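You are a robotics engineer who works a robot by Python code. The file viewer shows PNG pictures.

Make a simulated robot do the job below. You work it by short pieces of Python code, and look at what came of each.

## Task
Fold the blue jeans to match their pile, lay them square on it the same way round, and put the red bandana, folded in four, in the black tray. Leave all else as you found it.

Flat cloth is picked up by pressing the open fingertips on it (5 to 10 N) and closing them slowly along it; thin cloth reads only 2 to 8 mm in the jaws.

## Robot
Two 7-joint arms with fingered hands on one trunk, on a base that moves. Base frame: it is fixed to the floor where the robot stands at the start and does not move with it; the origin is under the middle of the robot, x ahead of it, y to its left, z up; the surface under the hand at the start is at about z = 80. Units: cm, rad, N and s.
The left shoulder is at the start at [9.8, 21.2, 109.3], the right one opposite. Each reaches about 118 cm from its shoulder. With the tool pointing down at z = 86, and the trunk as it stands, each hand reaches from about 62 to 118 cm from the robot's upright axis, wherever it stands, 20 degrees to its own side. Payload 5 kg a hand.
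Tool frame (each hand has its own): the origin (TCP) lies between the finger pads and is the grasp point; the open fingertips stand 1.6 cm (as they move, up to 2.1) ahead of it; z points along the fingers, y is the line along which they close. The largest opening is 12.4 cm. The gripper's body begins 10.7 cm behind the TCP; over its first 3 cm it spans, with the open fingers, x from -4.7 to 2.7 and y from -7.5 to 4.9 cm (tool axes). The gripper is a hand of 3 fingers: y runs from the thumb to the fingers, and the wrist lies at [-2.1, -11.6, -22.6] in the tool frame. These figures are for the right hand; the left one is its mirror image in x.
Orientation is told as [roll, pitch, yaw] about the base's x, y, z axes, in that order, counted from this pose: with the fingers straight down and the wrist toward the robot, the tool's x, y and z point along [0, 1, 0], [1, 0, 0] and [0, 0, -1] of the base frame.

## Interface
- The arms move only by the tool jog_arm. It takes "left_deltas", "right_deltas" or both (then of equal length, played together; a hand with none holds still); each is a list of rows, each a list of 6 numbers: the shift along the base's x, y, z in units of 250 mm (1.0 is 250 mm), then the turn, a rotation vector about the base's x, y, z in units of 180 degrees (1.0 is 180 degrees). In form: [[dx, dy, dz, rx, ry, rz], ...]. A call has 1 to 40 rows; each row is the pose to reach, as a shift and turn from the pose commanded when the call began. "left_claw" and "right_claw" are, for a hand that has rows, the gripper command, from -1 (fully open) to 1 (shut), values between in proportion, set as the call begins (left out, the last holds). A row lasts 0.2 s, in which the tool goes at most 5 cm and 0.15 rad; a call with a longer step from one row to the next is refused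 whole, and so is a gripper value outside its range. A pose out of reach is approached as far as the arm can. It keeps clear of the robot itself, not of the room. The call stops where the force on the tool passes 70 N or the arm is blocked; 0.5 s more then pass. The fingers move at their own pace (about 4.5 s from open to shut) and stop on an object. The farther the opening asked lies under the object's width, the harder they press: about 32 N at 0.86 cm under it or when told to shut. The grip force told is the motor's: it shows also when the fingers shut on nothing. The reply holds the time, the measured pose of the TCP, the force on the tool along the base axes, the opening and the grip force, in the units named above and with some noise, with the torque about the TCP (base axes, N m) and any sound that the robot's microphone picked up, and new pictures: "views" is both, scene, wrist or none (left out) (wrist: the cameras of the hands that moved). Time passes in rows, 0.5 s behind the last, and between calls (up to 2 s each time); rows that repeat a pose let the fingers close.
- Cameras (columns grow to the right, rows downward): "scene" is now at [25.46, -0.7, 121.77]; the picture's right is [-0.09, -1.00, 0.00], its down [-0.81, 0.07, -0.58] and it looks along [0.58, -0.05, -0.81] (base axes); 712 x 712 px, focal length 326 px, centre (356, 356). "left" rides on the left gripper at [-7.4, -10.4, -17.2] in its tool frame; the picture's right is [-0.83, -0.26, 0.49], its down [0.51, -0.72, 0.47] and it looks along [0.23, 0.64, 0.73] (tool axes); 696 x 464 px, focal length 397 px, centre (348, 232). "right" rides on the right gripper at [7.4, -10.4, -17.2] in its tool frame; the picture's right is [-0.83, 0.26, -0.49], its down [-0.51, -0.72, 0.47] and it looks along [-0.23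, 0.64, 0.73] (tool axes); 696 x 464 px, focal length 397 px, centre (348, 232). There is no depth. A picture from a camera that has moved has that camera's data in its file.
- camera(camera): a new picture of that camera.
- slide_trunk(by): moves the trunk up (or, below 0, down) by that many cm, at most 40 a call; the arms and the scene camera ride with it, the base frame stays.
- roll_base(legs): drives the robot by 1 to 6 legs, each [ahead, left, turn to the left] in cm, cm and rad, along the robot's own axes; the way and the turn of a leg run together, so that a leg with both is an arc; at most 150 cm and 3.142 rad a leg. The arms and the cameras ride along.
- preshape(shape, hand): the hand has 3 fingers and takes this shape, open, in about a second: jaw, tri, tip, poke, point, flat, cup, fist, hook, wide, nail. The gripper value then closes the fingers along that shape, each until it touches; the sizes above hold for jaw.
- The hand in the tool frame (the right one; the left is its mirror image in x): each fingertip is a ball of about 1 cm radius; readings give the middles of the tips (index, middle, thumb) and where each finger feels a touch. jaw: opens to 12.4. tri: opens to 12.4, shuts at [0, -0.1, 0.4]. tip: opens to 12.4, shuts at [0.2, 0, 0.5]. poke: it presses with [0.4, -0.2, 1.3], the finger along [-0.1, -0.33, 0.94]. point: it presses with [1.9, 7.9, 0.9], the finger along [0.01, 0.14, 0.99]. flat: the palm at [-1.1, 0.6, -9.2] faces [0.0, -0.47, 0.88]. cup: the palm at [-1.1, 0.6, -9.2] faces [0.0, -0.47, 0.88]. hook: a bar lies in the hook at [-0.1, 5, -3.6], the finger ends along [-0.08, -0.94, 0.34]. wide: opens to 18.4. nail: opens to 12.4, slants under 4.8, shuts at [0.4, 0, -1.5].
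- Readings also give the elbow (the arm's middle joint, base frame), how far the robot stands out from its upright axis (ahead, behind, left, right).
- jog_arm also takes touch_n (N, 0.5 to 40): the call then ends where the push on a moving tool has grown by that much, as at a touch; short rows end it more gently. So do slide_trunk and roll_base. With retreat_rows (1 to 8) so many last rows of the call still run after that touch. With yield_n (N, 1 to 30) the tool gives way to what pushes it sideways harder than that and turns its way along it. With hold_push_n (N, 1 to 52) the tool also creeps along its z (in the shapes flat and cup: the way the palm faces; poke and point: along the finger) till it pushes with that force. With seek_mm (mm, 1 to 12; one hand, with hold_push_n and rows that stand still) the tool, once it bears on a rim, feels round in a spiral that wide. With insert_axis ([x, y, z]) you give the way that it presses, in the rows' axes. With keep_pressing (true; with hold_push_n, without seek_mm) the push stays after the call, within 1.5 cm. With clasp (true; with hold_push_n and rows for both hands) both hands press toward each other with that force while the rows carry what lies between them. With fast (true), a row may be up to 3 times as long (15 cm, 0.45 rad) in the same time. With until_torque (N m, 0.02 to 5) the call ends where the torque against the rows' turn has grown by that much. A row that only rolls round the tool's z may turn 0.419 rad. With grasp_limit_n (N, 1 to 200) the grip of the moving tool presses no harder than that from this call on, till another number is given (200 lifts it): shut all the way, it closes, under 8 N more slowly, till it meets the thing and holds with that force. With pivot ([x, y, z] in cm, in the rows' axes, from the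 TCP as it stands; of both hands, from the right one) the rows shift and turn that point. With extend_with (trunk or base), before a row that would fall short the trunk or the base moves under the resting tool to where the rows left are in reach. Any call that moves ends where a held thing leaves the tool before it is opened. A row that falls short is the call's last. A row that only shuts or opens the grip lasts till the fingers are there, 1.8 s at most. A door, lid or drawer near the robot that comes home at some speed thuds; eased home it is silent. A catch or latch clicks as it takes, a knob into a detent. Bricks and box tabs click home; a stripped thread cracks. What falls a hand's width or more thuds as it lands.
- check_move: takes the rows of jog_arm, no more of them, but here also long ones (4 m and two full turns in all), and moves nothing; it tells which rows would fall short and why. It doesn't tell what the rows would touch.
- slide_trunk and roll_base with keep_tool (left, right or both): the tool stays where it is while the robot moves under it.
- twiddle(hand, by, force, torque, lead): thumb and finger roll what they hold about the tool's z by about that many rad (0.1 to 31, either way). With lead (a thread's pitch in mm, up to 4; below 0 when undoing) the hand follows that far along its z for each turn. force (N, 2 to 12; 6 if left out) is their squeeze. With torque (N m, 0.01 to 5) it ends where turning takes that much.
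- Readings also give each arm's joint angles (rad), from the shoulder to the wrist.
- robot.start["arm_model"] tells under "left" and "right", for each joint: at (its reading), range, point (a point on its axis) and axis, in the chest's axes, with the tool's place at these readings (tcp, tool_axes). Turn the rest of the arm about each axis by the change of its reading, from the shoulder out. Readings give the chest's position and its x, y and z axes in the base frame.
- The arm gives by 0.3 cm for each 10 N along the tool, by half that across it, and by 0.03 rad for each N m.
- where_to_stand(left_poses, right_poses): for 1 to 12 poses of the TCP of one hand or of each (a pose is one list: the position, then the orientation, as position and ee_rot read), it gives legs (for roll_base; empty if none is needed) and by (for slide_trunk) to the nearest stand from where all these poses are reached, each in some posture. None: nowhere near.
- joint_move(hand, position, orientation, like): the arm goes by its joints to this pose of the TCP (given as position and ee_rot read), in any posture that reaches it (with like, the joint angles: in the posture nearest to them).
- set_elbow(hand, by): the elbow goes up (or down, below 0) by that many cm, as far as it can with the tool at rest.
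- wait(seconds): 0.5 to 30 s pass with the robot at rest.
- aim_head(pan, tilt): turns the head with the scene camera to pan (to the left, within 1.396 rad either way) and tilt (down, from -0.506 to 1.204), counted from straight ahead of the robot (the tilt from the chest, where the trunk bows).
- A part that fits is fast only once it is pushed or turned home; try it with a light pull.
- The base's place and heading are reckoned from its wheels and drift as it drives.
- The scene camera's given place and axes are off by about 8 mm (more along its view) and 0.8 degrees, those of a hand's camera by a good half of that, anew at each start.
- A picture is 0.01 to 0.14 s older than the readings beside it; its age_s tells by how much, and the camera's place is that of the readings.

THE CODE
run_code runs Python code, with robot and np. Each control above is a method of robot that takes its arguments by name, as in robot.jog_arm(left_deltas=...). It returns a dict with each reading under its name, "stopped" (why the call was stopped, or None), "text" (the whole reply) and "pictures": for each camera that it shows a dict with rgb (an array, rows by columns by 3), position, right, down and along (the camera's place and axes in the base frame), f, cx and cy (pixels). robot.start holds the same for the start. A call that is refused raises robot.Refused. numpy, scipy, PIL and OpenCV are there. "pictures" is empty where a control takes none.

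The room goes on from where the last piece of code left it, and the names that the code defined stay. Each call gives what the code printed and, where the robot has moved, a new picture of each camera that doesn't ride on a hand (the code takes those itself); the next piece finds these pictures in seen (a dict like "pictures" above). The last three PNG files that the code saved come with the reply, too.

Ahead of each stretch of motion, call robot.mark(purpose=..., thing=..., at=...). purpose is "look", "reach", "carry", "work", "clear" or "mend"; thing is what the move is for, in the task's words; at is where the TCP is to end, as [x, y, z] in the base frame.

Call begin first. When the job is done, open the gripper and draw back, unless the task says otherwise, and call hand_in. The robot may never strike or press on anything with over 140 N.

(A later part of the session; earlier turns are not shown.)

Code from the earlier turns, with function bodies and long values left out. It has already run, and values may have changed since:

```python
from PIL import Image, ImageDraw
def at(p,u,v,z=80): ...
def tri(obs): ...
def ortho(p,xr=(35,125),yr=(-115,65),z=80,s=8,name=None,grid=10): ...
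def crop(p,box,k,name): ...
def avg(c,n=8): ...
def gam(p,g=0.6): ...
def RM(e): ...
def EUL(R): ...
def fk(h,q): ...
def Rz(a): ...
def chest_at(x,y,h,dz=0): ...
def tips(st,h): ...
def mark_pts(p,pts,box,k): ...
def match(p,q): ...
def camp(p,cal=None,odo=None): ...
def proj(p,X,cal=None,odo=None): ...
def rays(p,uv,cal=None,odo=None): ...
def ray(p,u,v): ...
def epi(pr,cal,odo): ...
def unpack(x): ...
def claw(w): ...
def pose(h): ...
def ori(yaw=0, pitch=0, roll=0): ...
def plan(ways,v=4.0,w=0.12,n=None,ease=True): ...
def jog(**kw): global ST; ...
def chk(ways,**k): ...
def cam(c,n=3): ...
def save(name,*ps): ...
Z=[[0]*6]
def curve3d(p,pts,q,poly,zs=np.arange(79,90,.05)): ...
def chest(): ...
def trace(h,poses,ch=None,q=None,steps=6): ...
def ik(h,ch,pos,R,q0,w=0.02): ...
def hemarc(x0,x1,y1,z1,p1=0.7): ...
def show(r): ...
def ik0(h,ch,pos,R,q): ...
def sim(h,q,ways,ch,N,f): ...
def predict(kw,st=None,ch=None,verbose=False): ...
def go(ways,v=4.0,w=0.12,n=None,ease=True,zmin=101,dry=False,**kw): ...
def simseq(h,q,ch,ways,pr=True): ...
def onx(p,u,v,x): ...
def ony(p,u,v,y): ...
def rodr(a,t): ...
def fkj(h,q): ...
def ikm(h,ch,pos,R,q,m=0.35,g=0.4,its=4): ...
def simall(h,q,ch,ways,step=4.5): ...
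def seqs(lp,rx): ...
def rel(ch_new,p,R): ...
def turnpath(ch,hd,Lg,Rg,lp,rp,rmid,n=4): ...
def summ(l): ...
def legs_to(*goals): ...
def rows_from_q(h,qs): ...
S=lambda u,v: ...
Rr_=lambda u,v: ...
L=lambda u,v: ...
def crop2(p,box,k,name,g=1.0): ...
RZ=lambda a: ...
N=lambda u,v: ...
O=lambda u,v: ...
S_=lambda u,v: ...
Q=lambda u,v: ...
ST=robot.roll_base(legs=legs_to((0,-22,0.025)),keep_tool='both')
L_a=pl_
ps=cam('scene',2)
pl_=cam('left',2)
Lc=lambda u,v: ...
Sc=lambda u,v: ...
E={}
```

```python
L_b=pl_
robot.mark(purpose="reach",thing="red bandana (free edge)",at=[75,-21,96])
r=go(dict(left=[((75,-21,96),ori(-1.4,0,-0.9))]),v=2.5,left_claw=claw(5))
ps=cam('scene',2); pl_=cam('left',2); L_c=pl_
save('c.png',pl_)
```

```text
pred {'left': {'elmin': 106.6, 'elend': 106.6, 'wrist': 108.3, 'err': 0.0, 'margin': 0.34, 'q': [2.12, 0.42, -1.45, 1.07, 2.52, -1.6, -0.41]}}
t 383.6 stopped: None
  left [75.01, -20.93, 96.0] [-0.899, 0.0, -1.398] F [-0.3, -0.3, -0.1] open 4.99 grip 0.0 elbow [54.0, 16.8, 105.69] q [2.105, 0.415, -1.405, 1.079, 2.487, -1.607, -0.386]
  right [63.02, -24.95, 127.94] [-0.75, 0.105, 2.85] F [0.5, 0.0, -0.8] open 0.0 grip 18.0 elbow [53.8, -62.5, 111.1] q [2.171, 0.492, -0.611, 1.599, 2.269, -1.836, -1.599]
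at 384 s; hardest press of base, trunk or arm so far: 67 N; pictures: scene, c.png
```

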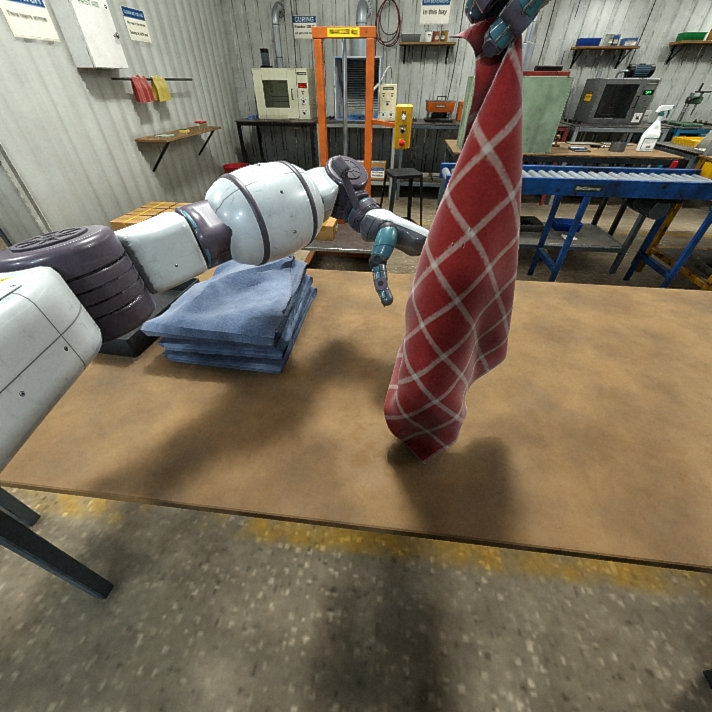

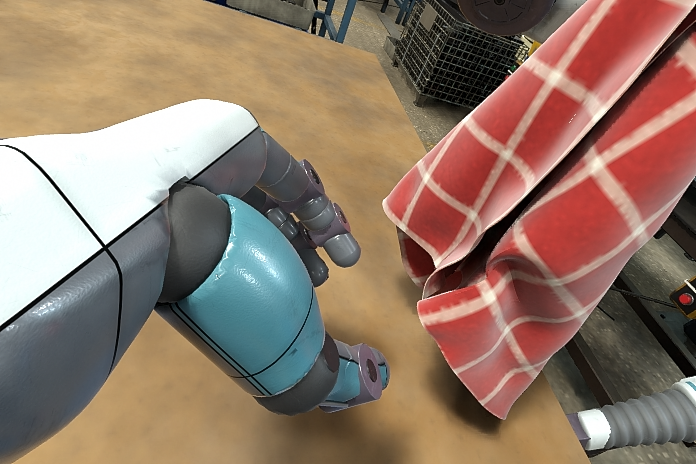

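```python
pl_=cam('left',2); L_c=pl_
crop2(pl_,(380,200,600,430),4.5,'a.png',0.7)
Lb=lambda u,v:(L_b,400+u/5.5,240+v/5.5)
for n,o in [('e5',[Lb(570,820),(pl_,505,419)]),('e10',[Lb(428,700),(pl_,481,403)]),('e15',[Lb(292,530),(pl_,455,371)]),('e20',[Lb(158,300),(pl_,421,322)]),('x20',[Lb(408,222),(pl_,490,296)]),('x15',[Lb(525,388),(pl_,508,330)]),('x10',[Lb(642,578),(pl_,529,372)])]:
    X,res=tri(o); E[n]=X; print(n,X.round(1),[r_.tolist() for r_ in res])
```

```text
e5 [ 57.5 -19.8  85.3] [[0.3, -0.4], [-0.4, 0.6]]
e10 [ 62.  -19.6  88.5] [[0.3, -0.3], [-0.3, 0.5]]
e15 [ 65.8 -20.3  91.6] [[0.5, -0.6], [-0.6, 1.0]]
e20 [ 69.2 -22.2  94.2] [[-0.1, 0.1], [0.1, -0.2]]
x20 [ 66.7 -21.7  98. ] [[0.5, -1.1], [-0.6, 1.6]]
x15 [ 63.1 -21.8  94.8] [[0.5, -0.8], [-0.5, 1.2]]
x10 [ 59.8 -20.5  92. ] [[-0.2, 0.3], [0.2, -0.5]]
at 384 s; hardest press of base, trunk or arm so far: 67 N; pictures: a.png
```

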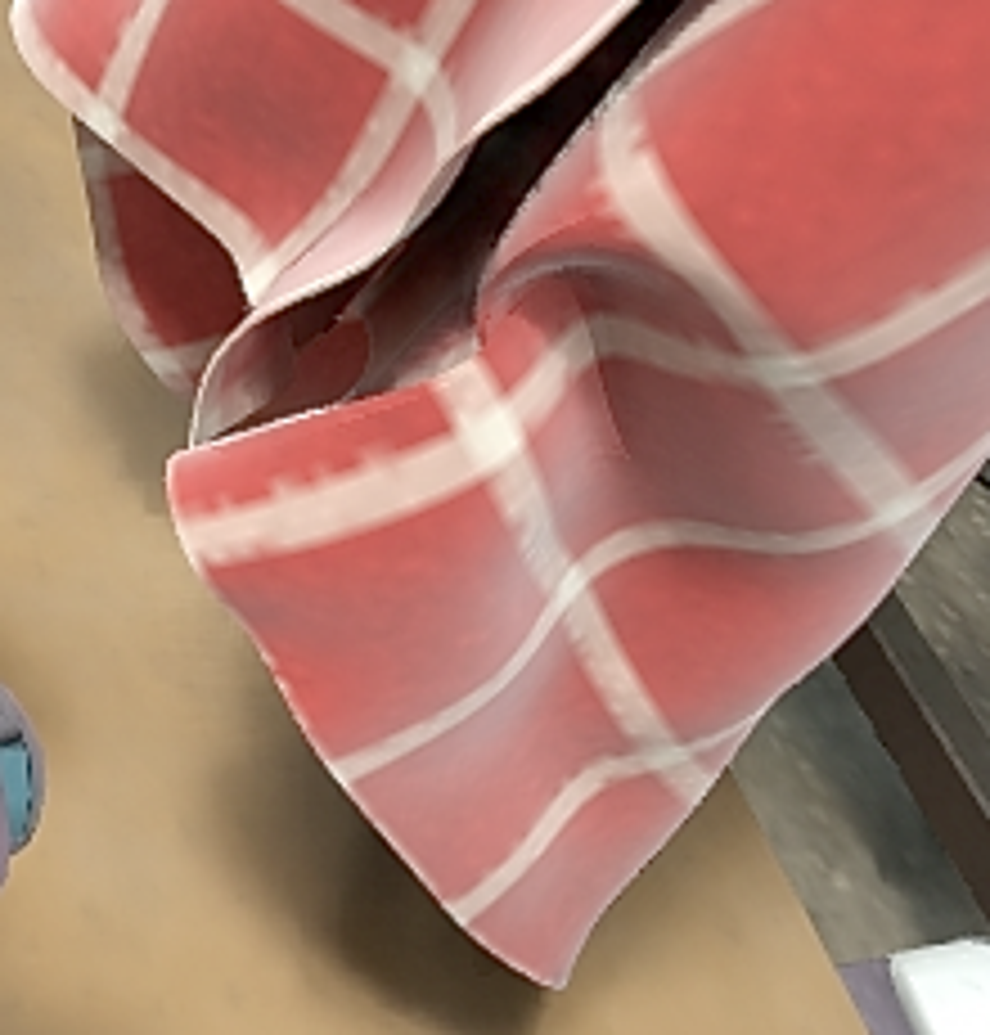

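```python
La=lambda u,v:(L_a,400+u/5.5,130+v/5.5); Ld=lambda u,v:(L_c,380+u/4.5,200+v/4.5)
for n,o in [('Wlow',[La(290,680),Ld(258,290)]),('Wx',[La(178,555),Ld(105,112)]),('e25',[La(195,800),Ld(205,405)])]:
    X,res=tri(o); print(n,X.round(1),[r_.tolist() for r_ in res])
G=np.array([62.0,-20.3,91.2])
for ro in (-0.95,-1.1,-1.25):
  for yaw in (-1.4,-1.6):
    Rg=ori(yaw,0,ro)
    l=simall('left',ST['left_joint angles'],chest(),[(G+[9,0,0],Rg),(G,Rg)])
    print(ro,yaw,summ(l),l[-1][4][3].round(),l[-1][4][5].round())
```

```text
Wlow [ 66.8 -27.1  95. ] [[-1.2, 2.2], [1.3, -3.1]]
Wx [ 67.8 -32.4  93.3] [[0.3, -1.0], [-0.2, 1.3]]
e25 [ 68.6 -24.4  94.7] [[0.4, -0.7], [-0.4, 1.0]]
-0.95 -1.4 err 0.0 el 102 m 0.37 q [ 2.   0.6 -1.4  1.6  2.5 -1.4 -0.3] [ 49.  26. 102.] [ 79.  -6. 103.]
-0.95 -1.6 err 0.0 el 102 m 0.28 q [ 2.   0.5 -1.4  1.5  2.5 -1.6 -0.4] [ 51.  22. 102.] [ 82.  -9. 103.]
-1.1 -1.4 err 0.0 el 99 m 0.30 q [ 1.9  0.6 -1.3  1.5  2.5 -1.5 -0.2] [49. 25. 99.] [ 81.  -5. 100.]
-1.1 -1.6 err 0.0 el 99 m 0.19 q [ 2.   0.5 -1.4  1.4  2.6 -1.6 -0.3] [51. 21. 99.] [ 83.  -9. 100.]
-1.25 -1.4 err 0.0 el 95 m 0.26 q [ 1.8  0.6 -1.2  1.4  2.6 -1.5 -0.1] [48. 24. 95.] [82. -5. 96.]
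-1.25 -1.6 err 0.0 el 96 m 0.11 q [ 1.9  0.5 -1.3  1.3  2.6 -1.7 -0.2] [51. 20. 96.] [84. -9. 96.]
at 384 s; hardest press of base, trunk or arm so far: 67 N; pictures: none, as the robot has not moved
```

```python
Rg=ori(-1.35,0,-0.95); G=np.array([67.1,-22.8,95.3])
robot.mark(purpose="reach",thing="red bandana (free edge)",at=G.tolist())
r=go(dict(left=[(G-5*Rg[:,2]+[0.5,0,-0.5],Rg),(G,Rg)]),v=1.3,left_claw=claw(3.8))
ps=cam('scene',1); pl_=cam('left',2)
crop2(pl_,(250,140,560,464),3.2,'a.png',0.7)
```

```text
pred {'left': {'elmin': 103.8, 'elend': 103.8, 'wrist': 106.7, 'err': 0.0, 'margin': 0.34, 'q': [2.05, 0.55, -1.4, 1.41, 2.5, -1.41, -0.23]}}
t 386.2 stopped: None
  left [67.11, -22.81, 95.36] [-0.95, -0.004, -1.348] F [-0.5, -0.2, -0.2] open 3.74 grip 0.1 elbow [50.99, 22.47, 102.19] q [2.012, 0.545, -1.33, 1.412, 2.454, -1.433, -0.204]
  right [63.01, -24.96, 127.94] [-0.75, 0.105, 2.85] F [0.4, 0.0, -0.8] open 0.0 grip 17.7 elbow [53.78, -62.39, 111.1] q [2.173, 0.492, -0.611, 1.597, 2.269, -1.836, -1.599]
at 386 s; hardest press of base, trunk or arm so far: 67 N; pictures: scene, a.png
```

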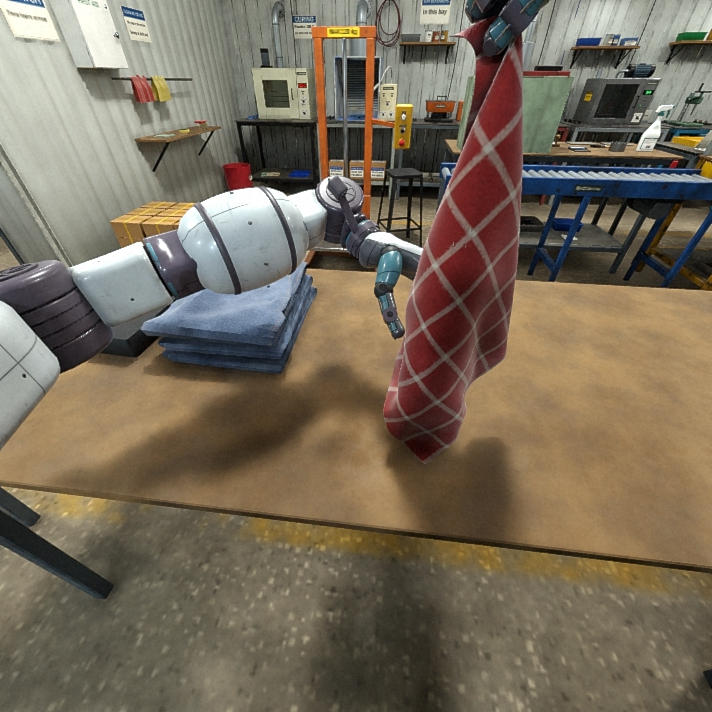

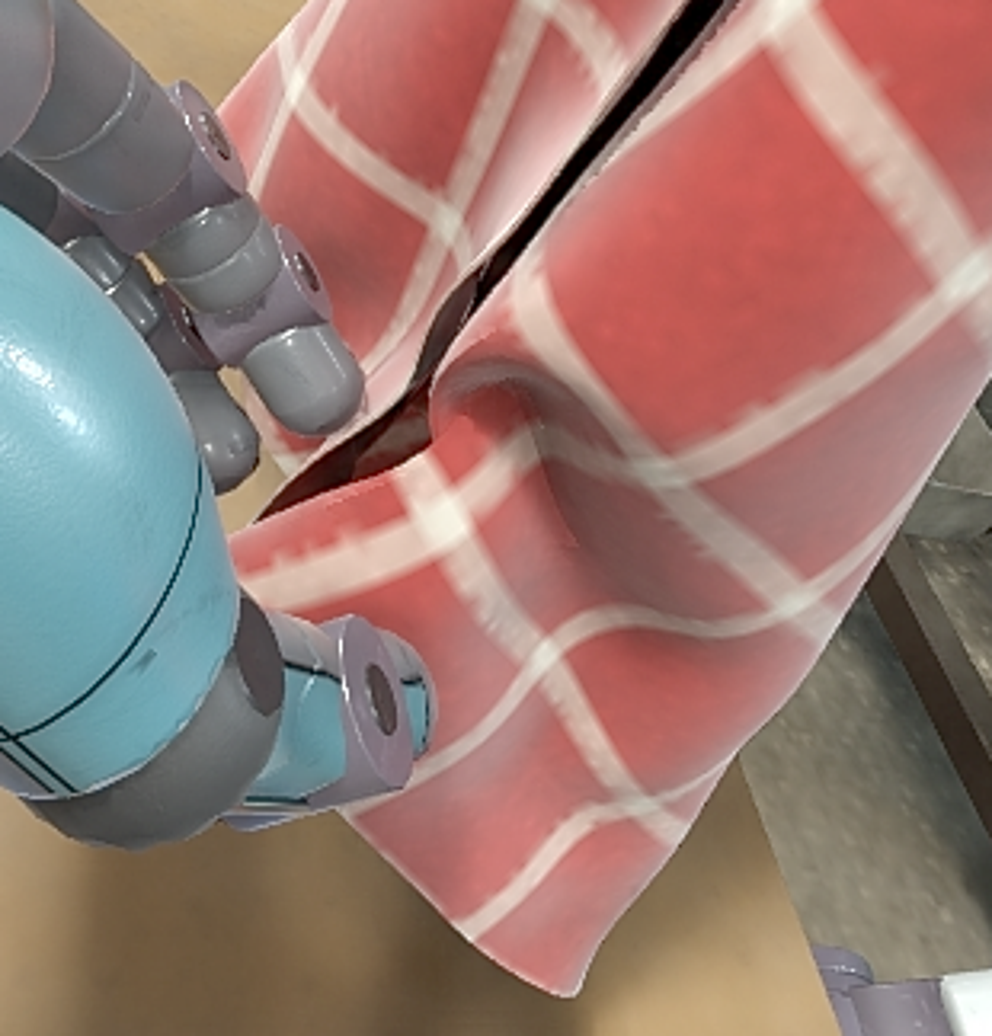

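```python
r=jog(left_deltas=Z*2,left_claw=1,grasp_limit_n=15)
p1=cam('left',1)
robot.mark(purpose="work",thing="red bandana (open it out)",at=[68,-8,112])
r=go(dict(left=[((70,-17,99),ori(-1.2,0,-0.85)),((69,-10,106),ori(-0.9,0,-0.7))],
          right=[((63,-27,126.5),ori(2.4,0.0,-0.5)),((64,-33,123),ori(1.7,-0.1,-0.2))]),v=2.5)
ps=cam('scene',1); pl_=cam('left',1); pr_=cam('right',1)
save('b.png',p1,pl_)
```

```text
t 388.3 stopped: None
  left [67.1, -22.82, 95.35] [-0.951, -0.003, -1.347] F [-0.4, -0.3, -0.4] open 0.0 grip 15.0 elbow [50.99, 22.47, 102.19] q [2.012, 0.545, -1.33, 1.412, 2.454, -1.433, -0.204]
  right [63.01, -24.96, 127.94] [-0.75, 0.105, 2.85] F [0.4, 0.1, -1.0] open 0.0 grip 17.8 elbow [53.8, -62.5, 111.1] q [2.173, 0.492, -0.611, 1.597, 2.269, -1.836, -1.599]
pred {'left': {'elmin': 102.4, 'elend': 110.1, 'wrist': 107.0, 'err': 0.0, 'margin': 0.41, 'q': [2.2, 0.9, -1.3, 1.67, 2.28, -1.22, 0.07]}, 'right': {'elmin': 112.1, 'elend': 116.3, 'wrist': 144.2, 'err': 0.0, 'margin': 0.21, 'q': [2.35, 0.84, -0.98, 1.77, 2.13, -1.5, -0.59]}}
t 392.4 stopped: None
  left [69.05, -9.99, 105.97] [-0.7, 0.004, -0.901] F [-0.4, -0.6, -0.6] open 0.0 grip 14.6 elbow [41.01, 35.8, 110.59] q [2.213, 0.901, -1.325, 1.672, 2.295, -1.215, 0.063]
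  right [64.06, -32.95, 123.05] [-0.204, -0.098, 1.703] F [0.5, 0.3, -0.5] open 0.0 grip 18.2 elbow [46.19, -73.9, 113.61] q [2.253, 0.789, -0.831, 1.77, 2.058, -1.583, -0.552]
at 393 s; hardest press of base, trunk or arm so far: 67 N; pictures: scene, b.png
```

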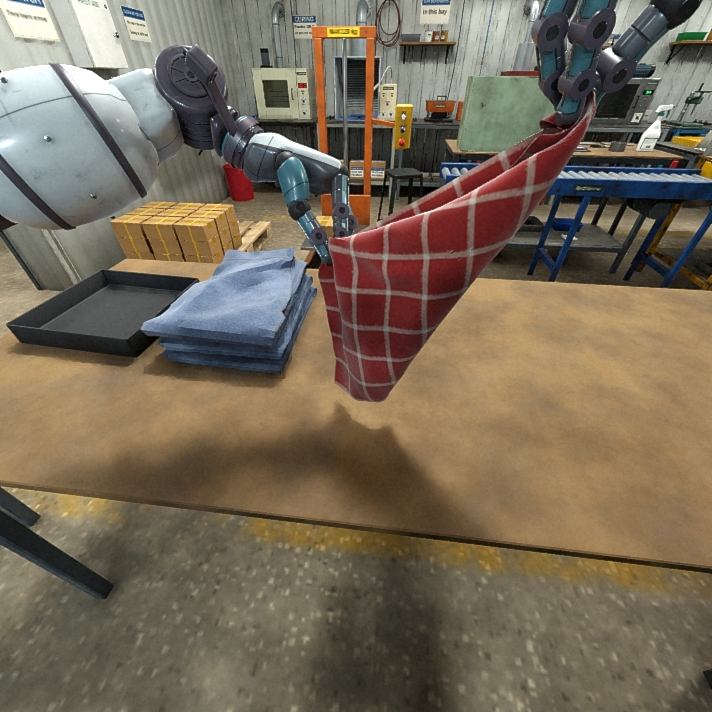

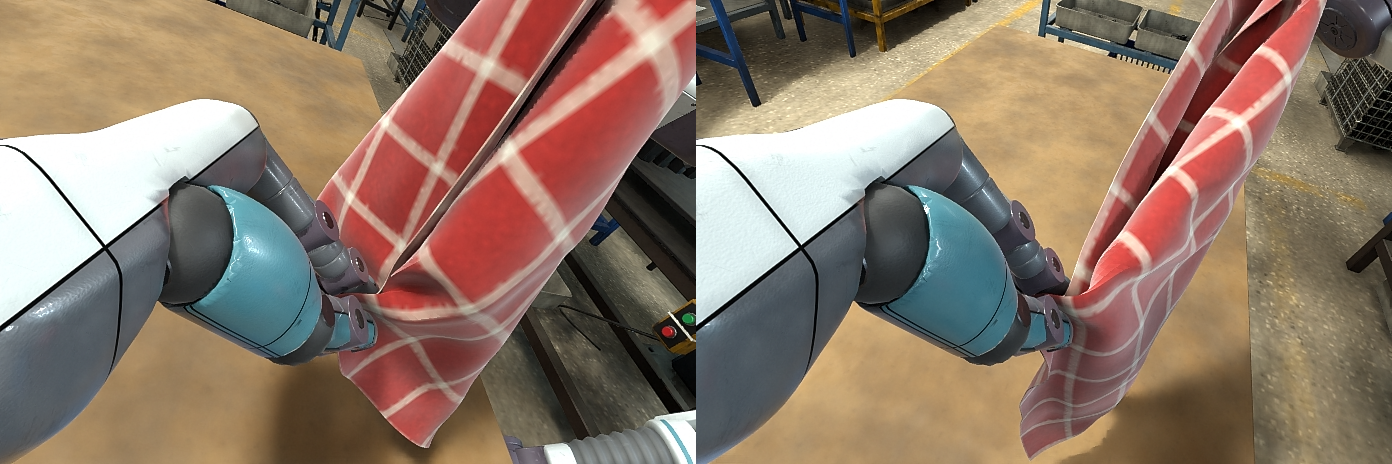

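```python
ps=cam('scene',3); pl_=cam('left',3); pr_=cam('right',3)
crop2(ps,(290,80,620,420),3.2,'a.png',0.7); crop2(pl_,(290,0,660,464),2.4,'b.png',0.7); save('c.png',pr_)
```

```text
at 393 s; hardest press of base, trunk or arm so far: 67 N; pictures: a.png, b.png, c.png
```

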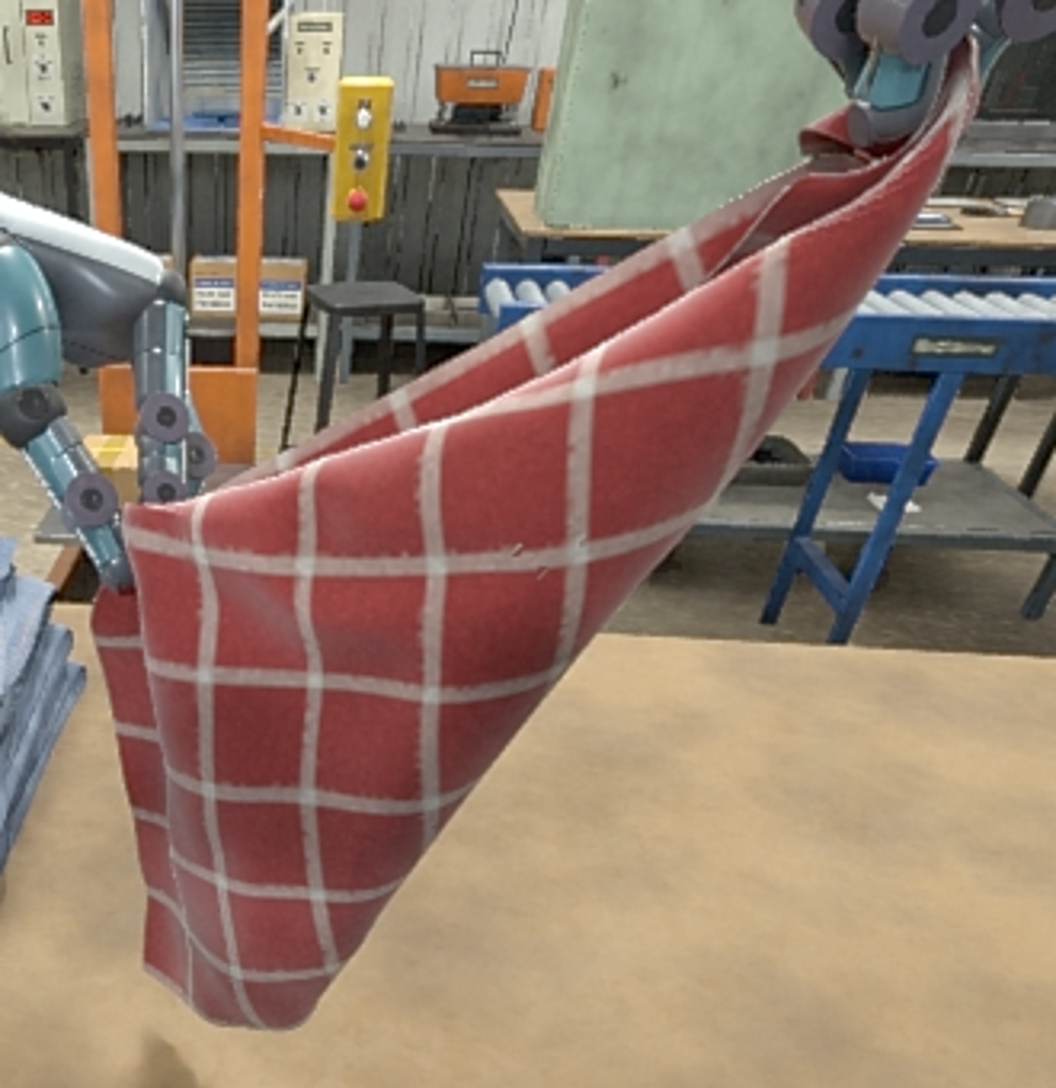

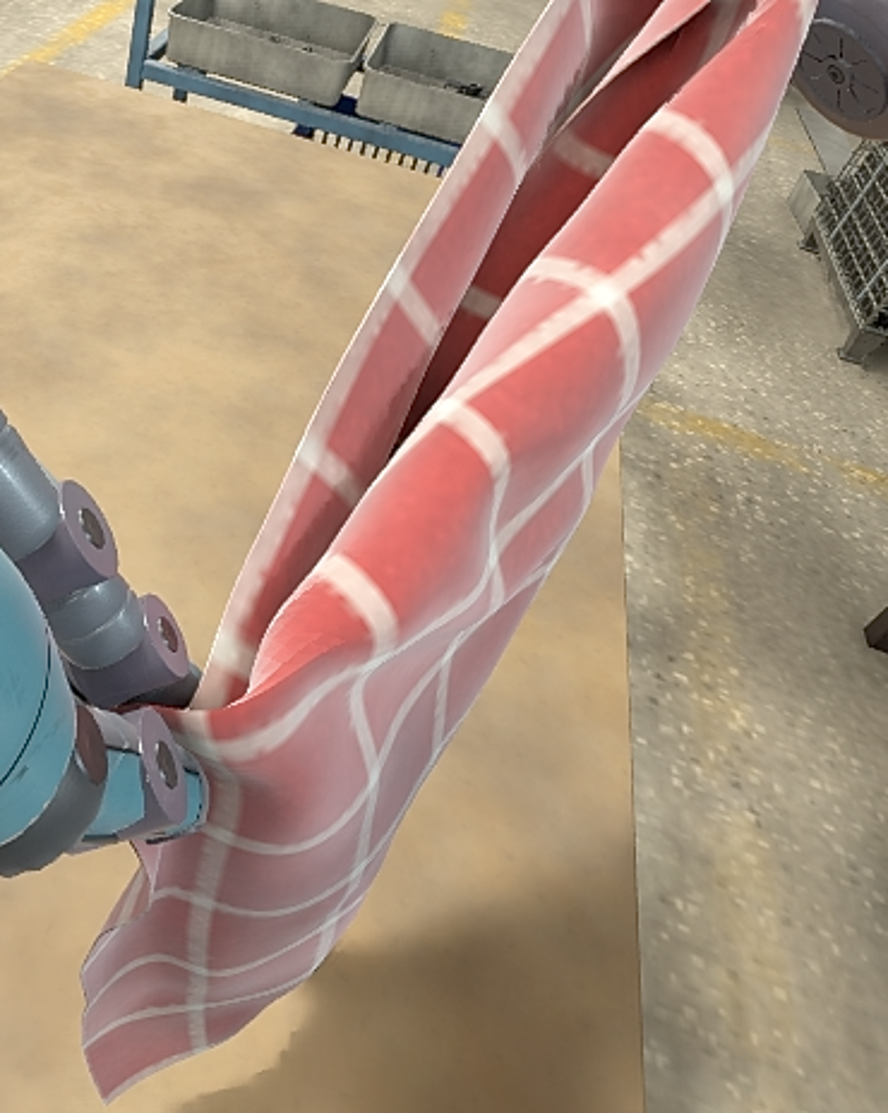

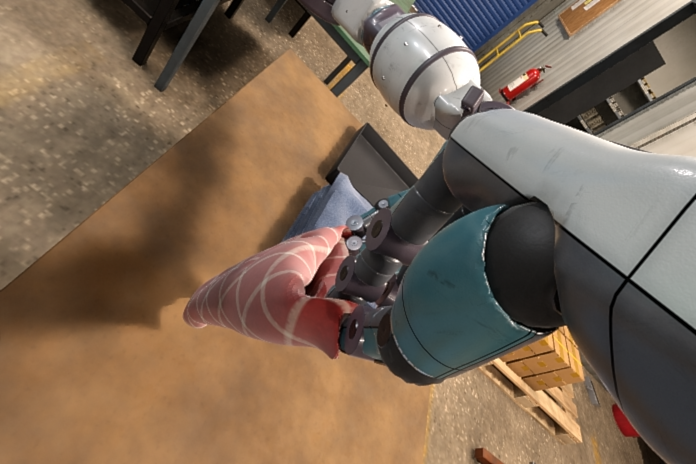

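```python
robot.mark(purpose="mend",thing="red bandana (take the neighbour corner alone)",at=[72,-21,97])
Rg=ori(-1.3,0,-0.9)
r=go(dict(left=[((69.5,-16,101),ori(-1.1,0,-0.8)),((69.5,-21.5,97),Rg)],
          right=[((63.5,-29,126),ori(1.85,-0.1,-0.25)),((63,-26,128),ori(2.0,-0.1,-0.3))]),v=2.0)
r=jog(left_deltas=Z*2,left_claw=claw(5))
ps=cam('scene',1); pl_=cam('left',1)
crop2(pl_,(250,100,600,464),2.9,'a.png',0.7)
```

```text
pred {'left': {'elmin': 104.2, 'elend': 104.2, 'wrist': 109.3, 'err': 0.0, 'margin': 0.42, 'q': [2.06, 0.56, -1.35, 1.38, 2.45, -1.42, -0.21]}, 'right': {'elmin': 113.8, 'elend': 116.3, 'wrist': 144.6, 'err': 0.0, 'margin': 0.37, 'q': [2.31, 0.61, -0.8, 1.66, 2.13, -1.63, -0.73]}}
t 395.9 stopped: None
  left [69.44, -21.53, 97.01] [-0.899, -0.002, -1.302] F [-0.6, -0.7, 0.0] open 0.0 grip 14.9 elbow [51.0, 22.89, 103.81] q [2.049, 0.555, -1.326, 1.381, 2.433, -1.431, -0.206]
  right [62.94, -26.06, 127.99] [-0.297, -0.099, 1.995] F [0.3, 0.0, -0.7] open 0.0 grip 17.9 elbow [50.87, -67.01, 116.11] q [2.306, 0.609, -0.794, 1.665, 2.119, -1.641, -0.721]
t 397.7 stopped: None
  left [69.46, -21.5, 97.0] [-0.899, -0.002, -1.302] F [-0.7, -0.6, -0.2] open 4.96 grip 0.1 elbow [51.01, 22.99, 103.8] q [2.049, 0.557, -1.326, 1.381, 2.433, -1.431, -0.206]
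  right [62.95, -26.06, 127.99] [-0.297, -0.099, 1.995] F [0.3, 0.1, -0.5] open 0.0 grip 17.7 elbow [50.87, -67.01, 116.11] q [2.306, 0.609, -0.794, 1.665, 2.119, -1.641, -0.721]
at 399 s; hardest press of base, trunk or arm so far: 67 N; pictures: scene, a.png
```

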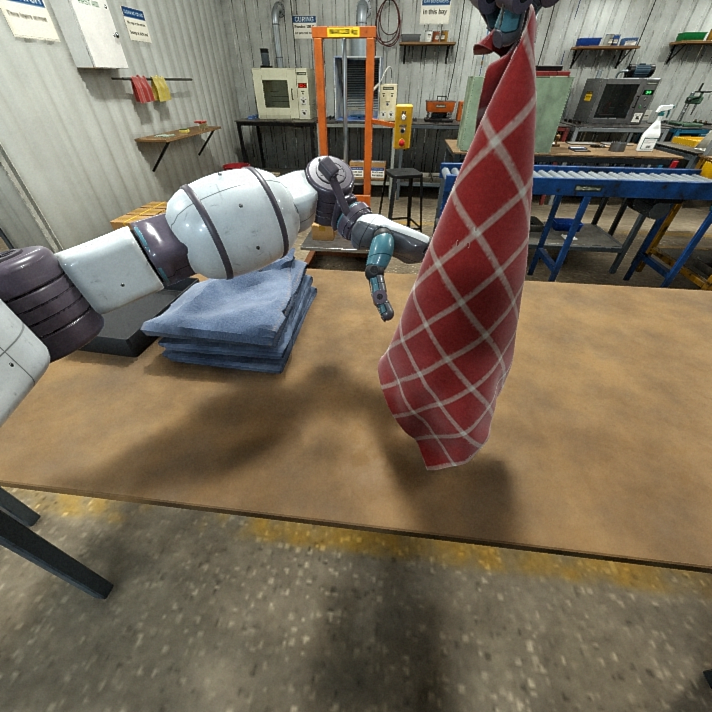

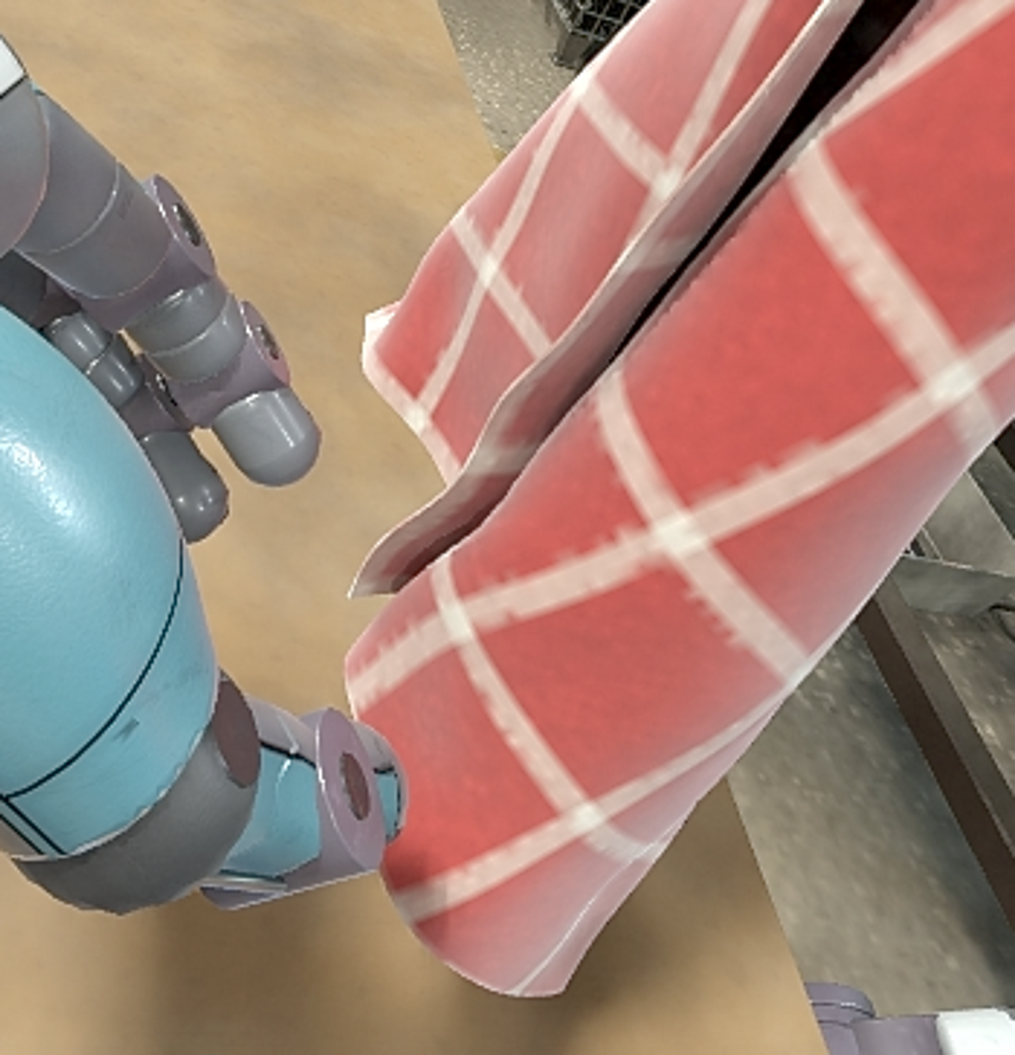

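```python
L_d=cam('left',2); 
robot.mark(purpose="reach",thing="red bandana (white corner)",at=[71,-25.5,97])
r=go(dict(left=[((71,-25.5,97),Rg)]),v=1.2,left_claw=claw(3.0))
L_e=cam('left',2); ps=cam('scene',1)
crop2(L_d,(330,180,530,380),5,'a.png',0.7); crop2(L_e,(330,230,530,430),5,'b.png',0.7)
```

```text
pred {'left': {'elmin': 103.8, 'elend': 104.0, 'wrist': 109.3, 'err': 0.0, 'margin': 0.43, 'q': [2.06, 0.47, -1.34, 1.31, 2.42, -1.42, -0.2]}}
t 403.0 stopped: None
  left [71.01, -25.48, 97.0] [-0.899, -0.002, -1.302] F [-0.5, -0.1, -0.2] open 3.07 grip 0.1 elbow [52.8, 19.28, 104.11] q [2.061, 0.471, -1.337, 1.306, 2.424, -1.421, -0.204]
  right [62.94, -26.07, 128.0] [-0.297, -0.099, 1.995] F [0.3, -0.1, -0.6] open 0.0 grip 18.1 elbow [50.89, -66.98, 116.2] q [2.306, 0.609, -0.794, 1.665, 2.119, -1.641, -0.721]
at 403 s; hardest press of base, trunk or arm so far: 67 N; pictures: scene, a.png, b.png
```

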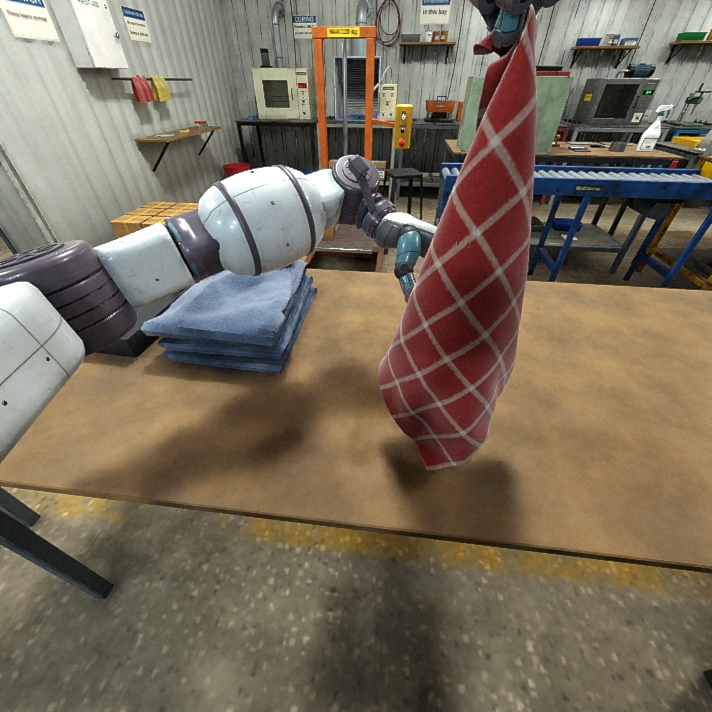

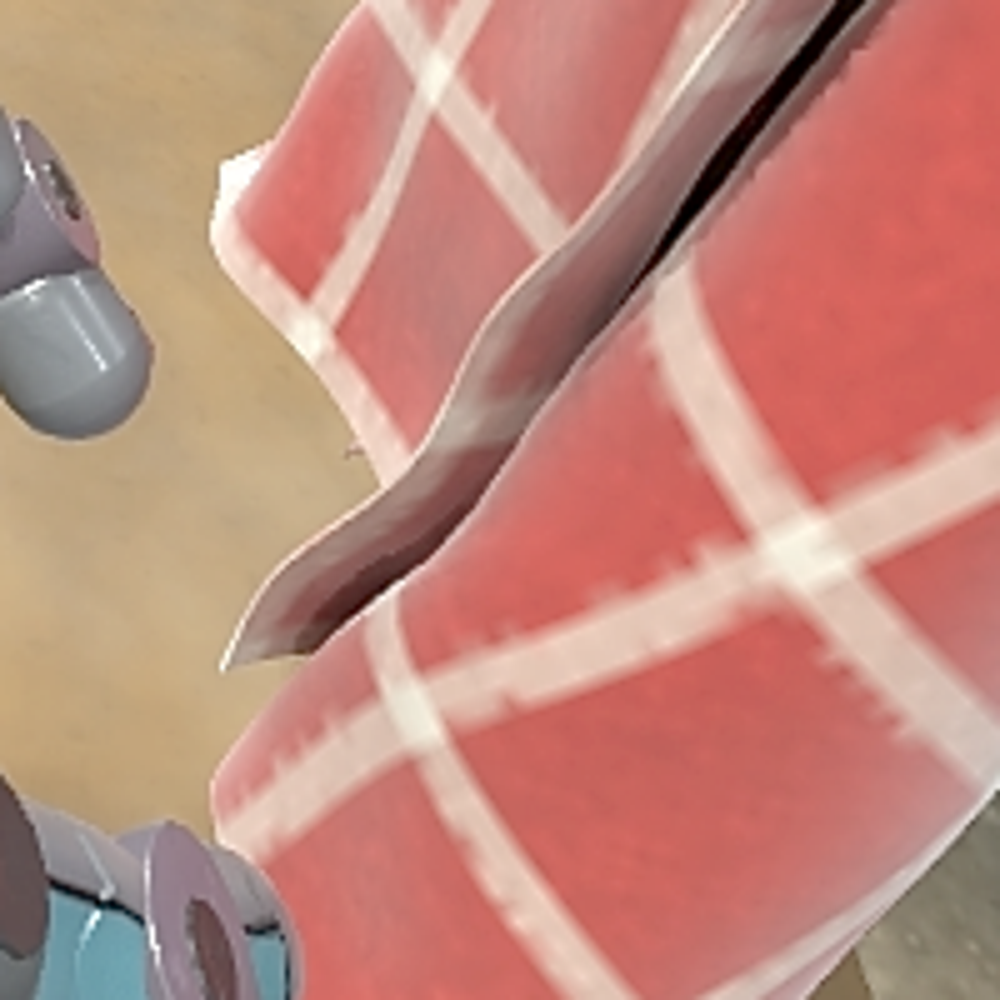

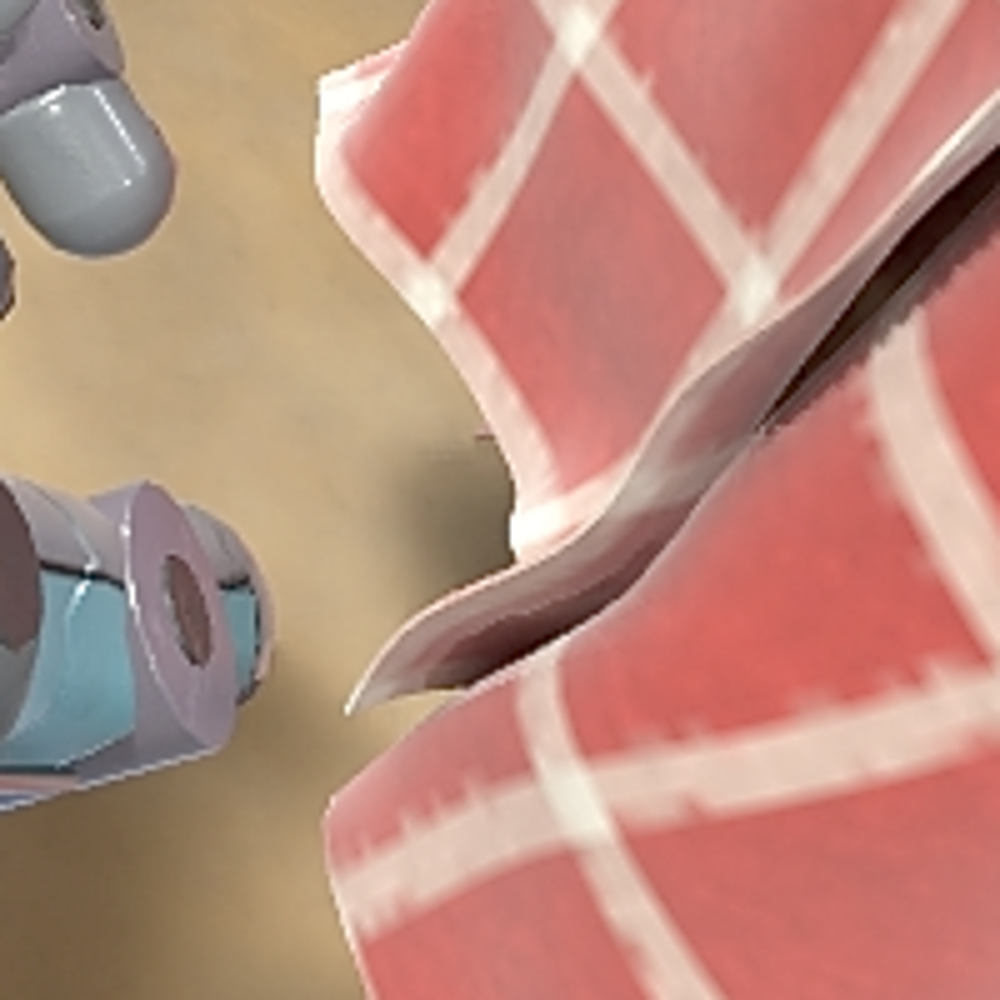

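```python
D_=lambda u,v:(L_d,330+u/5,180+v/5); E_=lambda u,v:(L_e,330+u/5,230+v/5)
for n,o in [('W',[D_(223,668),E_(347,712)]),('w5',[D_(432,430),E_(622,488)]),('wAW10',[D_(312,335),E_(436,300)]),('wx',[D_(437,70),E_(578,32)]),('e20',[D_(232,840),E_(348,905)]),('x20',[D_(415,712),E_(575,798)]),('nose',[D_(213,785),E_(326,815)])]:
    X,res=tri(o); E[n]=X; print(n,X.round(1),[r_.tolist() for r_ in res])
print('wAW5', at(L_e,330+520/5,230+530/5,93.5).round(1), at(L_e,330+520/5,230+530/5,95).round(1))
print(tips(ST,'left').round(1), L_e['position'])
```

```text
W [ 66.2 -24.8  93.1] [[-1.1, 0.5], [1.2, -0.5]]
w5 [ 65.7 -24.6  98.8] [[0.4, -0.2], [-0.4, 0.3]]
wAW10 [ 64.5 -31.   94. ] [[0.1, -0.0], [-0.1, 0.0]]
wx [ 64.5 -32.   98.8] [[-0.5, 0.3], [0.5, -0.3]]
e20 [ 65.6 -23.2  91.5] [[-1.9, 0.7], [2.1, -0.8]]
x20 [ 64.7 -22.8  95.5] [[-1.3, 0.6], [1.5, -0.7]]
nose [ 65.1 -25.   90.1] [[-1.0, 0.4], [1.1, -0.4]]
wAW5 [ 63.5 -27.7  93.5] [ 64.5 -26.6  95. ]
[[ 70.8 -28.1  97.3]
 [ 72.2 -27.7  95.5]
 [ 70.  -23.1  96.8]] [ 76.8  -13.13 113.45]
at 403 s; hardest press of base, trunk or arm so far: 67 N; pictures: none, as the robot has not moved
```

```python
A_=[cam('left',1) for i in range(3)]
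ims=[np.array(Image.fromarray(p['rgb']).crop((370,230,510,420)).resize((560,760),Image.BICUBIC)) for p in A_]
Image.fromarray(np.hstack(ims[::2])).save('a.png')
hW=np.array([-0.67,-0.74,0]); lW=np.array([0.74,-0.67,0])
def hl(X): return np.round([X@hW,X@lW,X[2]],2)
for n,(u,v),zs in [('W',(347,712),(92.5,93.1,94)),('lip2',(430,612),(94.5,95.5,96.5)),('lip5',(622,488),(98,98.8,99.6)),('sil',(560,640),(93,94.5,96)),('sil2',(700,500),(95,97,99))]:
    print(n,[hl(at(L_e,330+u/5,230+v/5,z)).tolist() for z in zs])
print('x20',hl(E['x20']),'thumb',hl(tips(ST,'left')[2]))
```

```text
W [[-25.58, 65.63, 92.5], [-26.05, 65.63, 93.1], [-26.75, 65.62, 94.0]]
lip2 [[-25.14, 65.67, 94.5], [-26.02, 65.67, 95.5], [-26.9, 65.66, 96.5]]
lip5 [[-24.94, 65.01, 98.0], [-25.81, 65.03, 98.8], [-26.68, 65.06, 99.6]]
sil [[-22.59, 64.21, 93.0], [-24.0, 64.3, 94.5], [-25.41, 64.4, 96.0]]
sil2 [[-20.84, 64.06, 95.0], [-23.1, 64.21, 97.0], [-25.36, 64.37, 99.0]]
x20 [-26.46  63.18  95.54] thumb [-29.83  67.3   96.79]
at 403 s; hardest press of base, trunk or arm so far: 67 N; pictures: a.png
```

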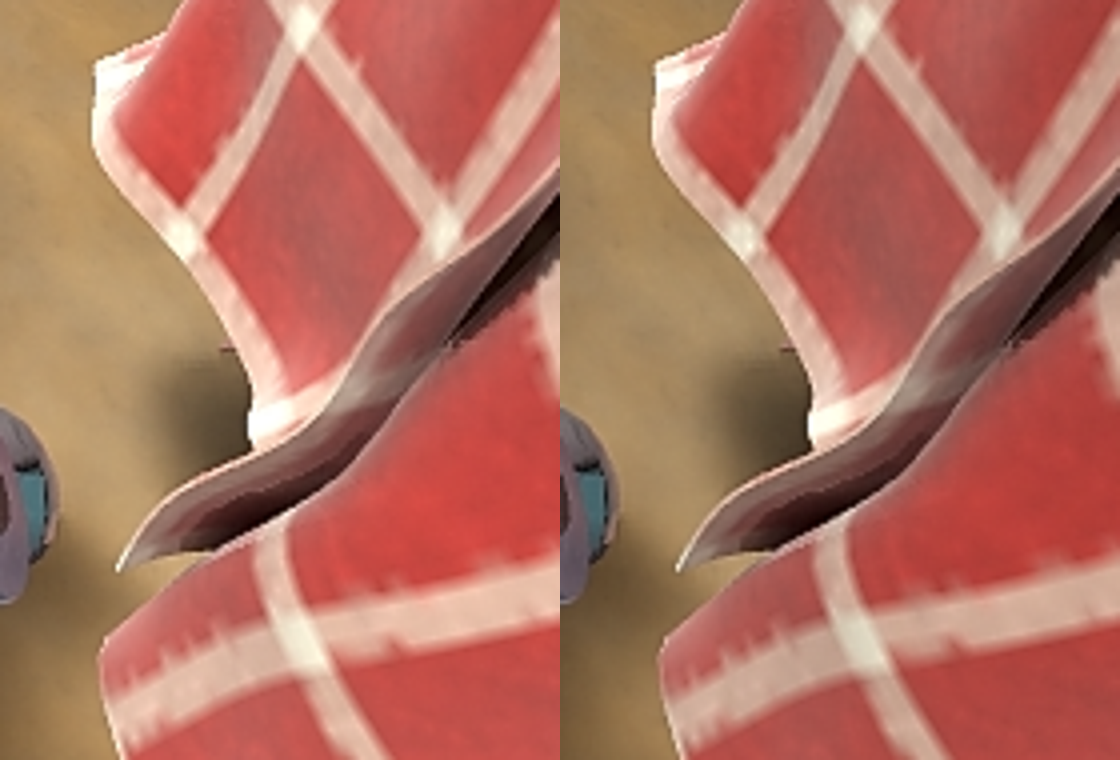

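```python
Rg=ori(-1.1,0,-0.9); op=2.2
def thumb_tcp(h,l,z,R,op): 
    # solve x,y from h,l coordinates
    xy=np.linalg.solve(np.array([hW[:2],lW[:2]]),[h,l]); return np.r_[xy,z]-R@np.array([0,-(op/2+1.0),0.45])
robot.mark(purpose="reach",thing="red bandana (white corner)",at=thumb_tcp(-23.3,65.2,95.4,Rg,op).round(1).tolist())
r=go(dict(left=[(thumb_tcp(-29.2,64.7,96.3,Rg,op),Rg),(thumb_tcp(-26.3,64.7,95.7,Rg,op),Rg),(thumb_tcp(-23.3,65.2,95.4,Rg,op),Rg)]),v=0.8,left_claw=claw(op))
pl_=cam('left',1); ps=cam('scene',1); print(hl(tips(ST,'left')[2]))
crop2(pl_,(270,170,530,430),4,'a.png',0.7)
```

```text
pred {'left': {'elmin': 103.3, 'elend': 103.3, 'wrist': 108.0, 'err': 0.0, 'margin': 0.44, 'q': [2.04, 0.61, -1.37, 1.63, 2.34, -1.09, 0.02]}}
t 406.3 stopped: None
  left [65.31, -28.3, 95.68] [-0.902, 0.003, -1.103] F [-0.5, -0.6, -0.3] open 2.12 grip 0.1 elbow [49.6, 25.1, 103.49] q [2.039, 0.609, -1.374, 1.628, 2.346, -1.093, 0.017]
  right [62.95, -26.06, 127.96] [-0.297, -0.099, 1.995] F [0.3, -0.3, -0.5] open 0.0 grip 17.8 elbow [50.8, -66.99, 116.11] q [2.304, 0.609, -0.794, 1.665, 2.119, -1.641, -0.721]
[-23.34  65.09  95.47]
at 407 s; hardest press of base, trunk or arm so far: 67 N; pictures: scene, a.png
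```

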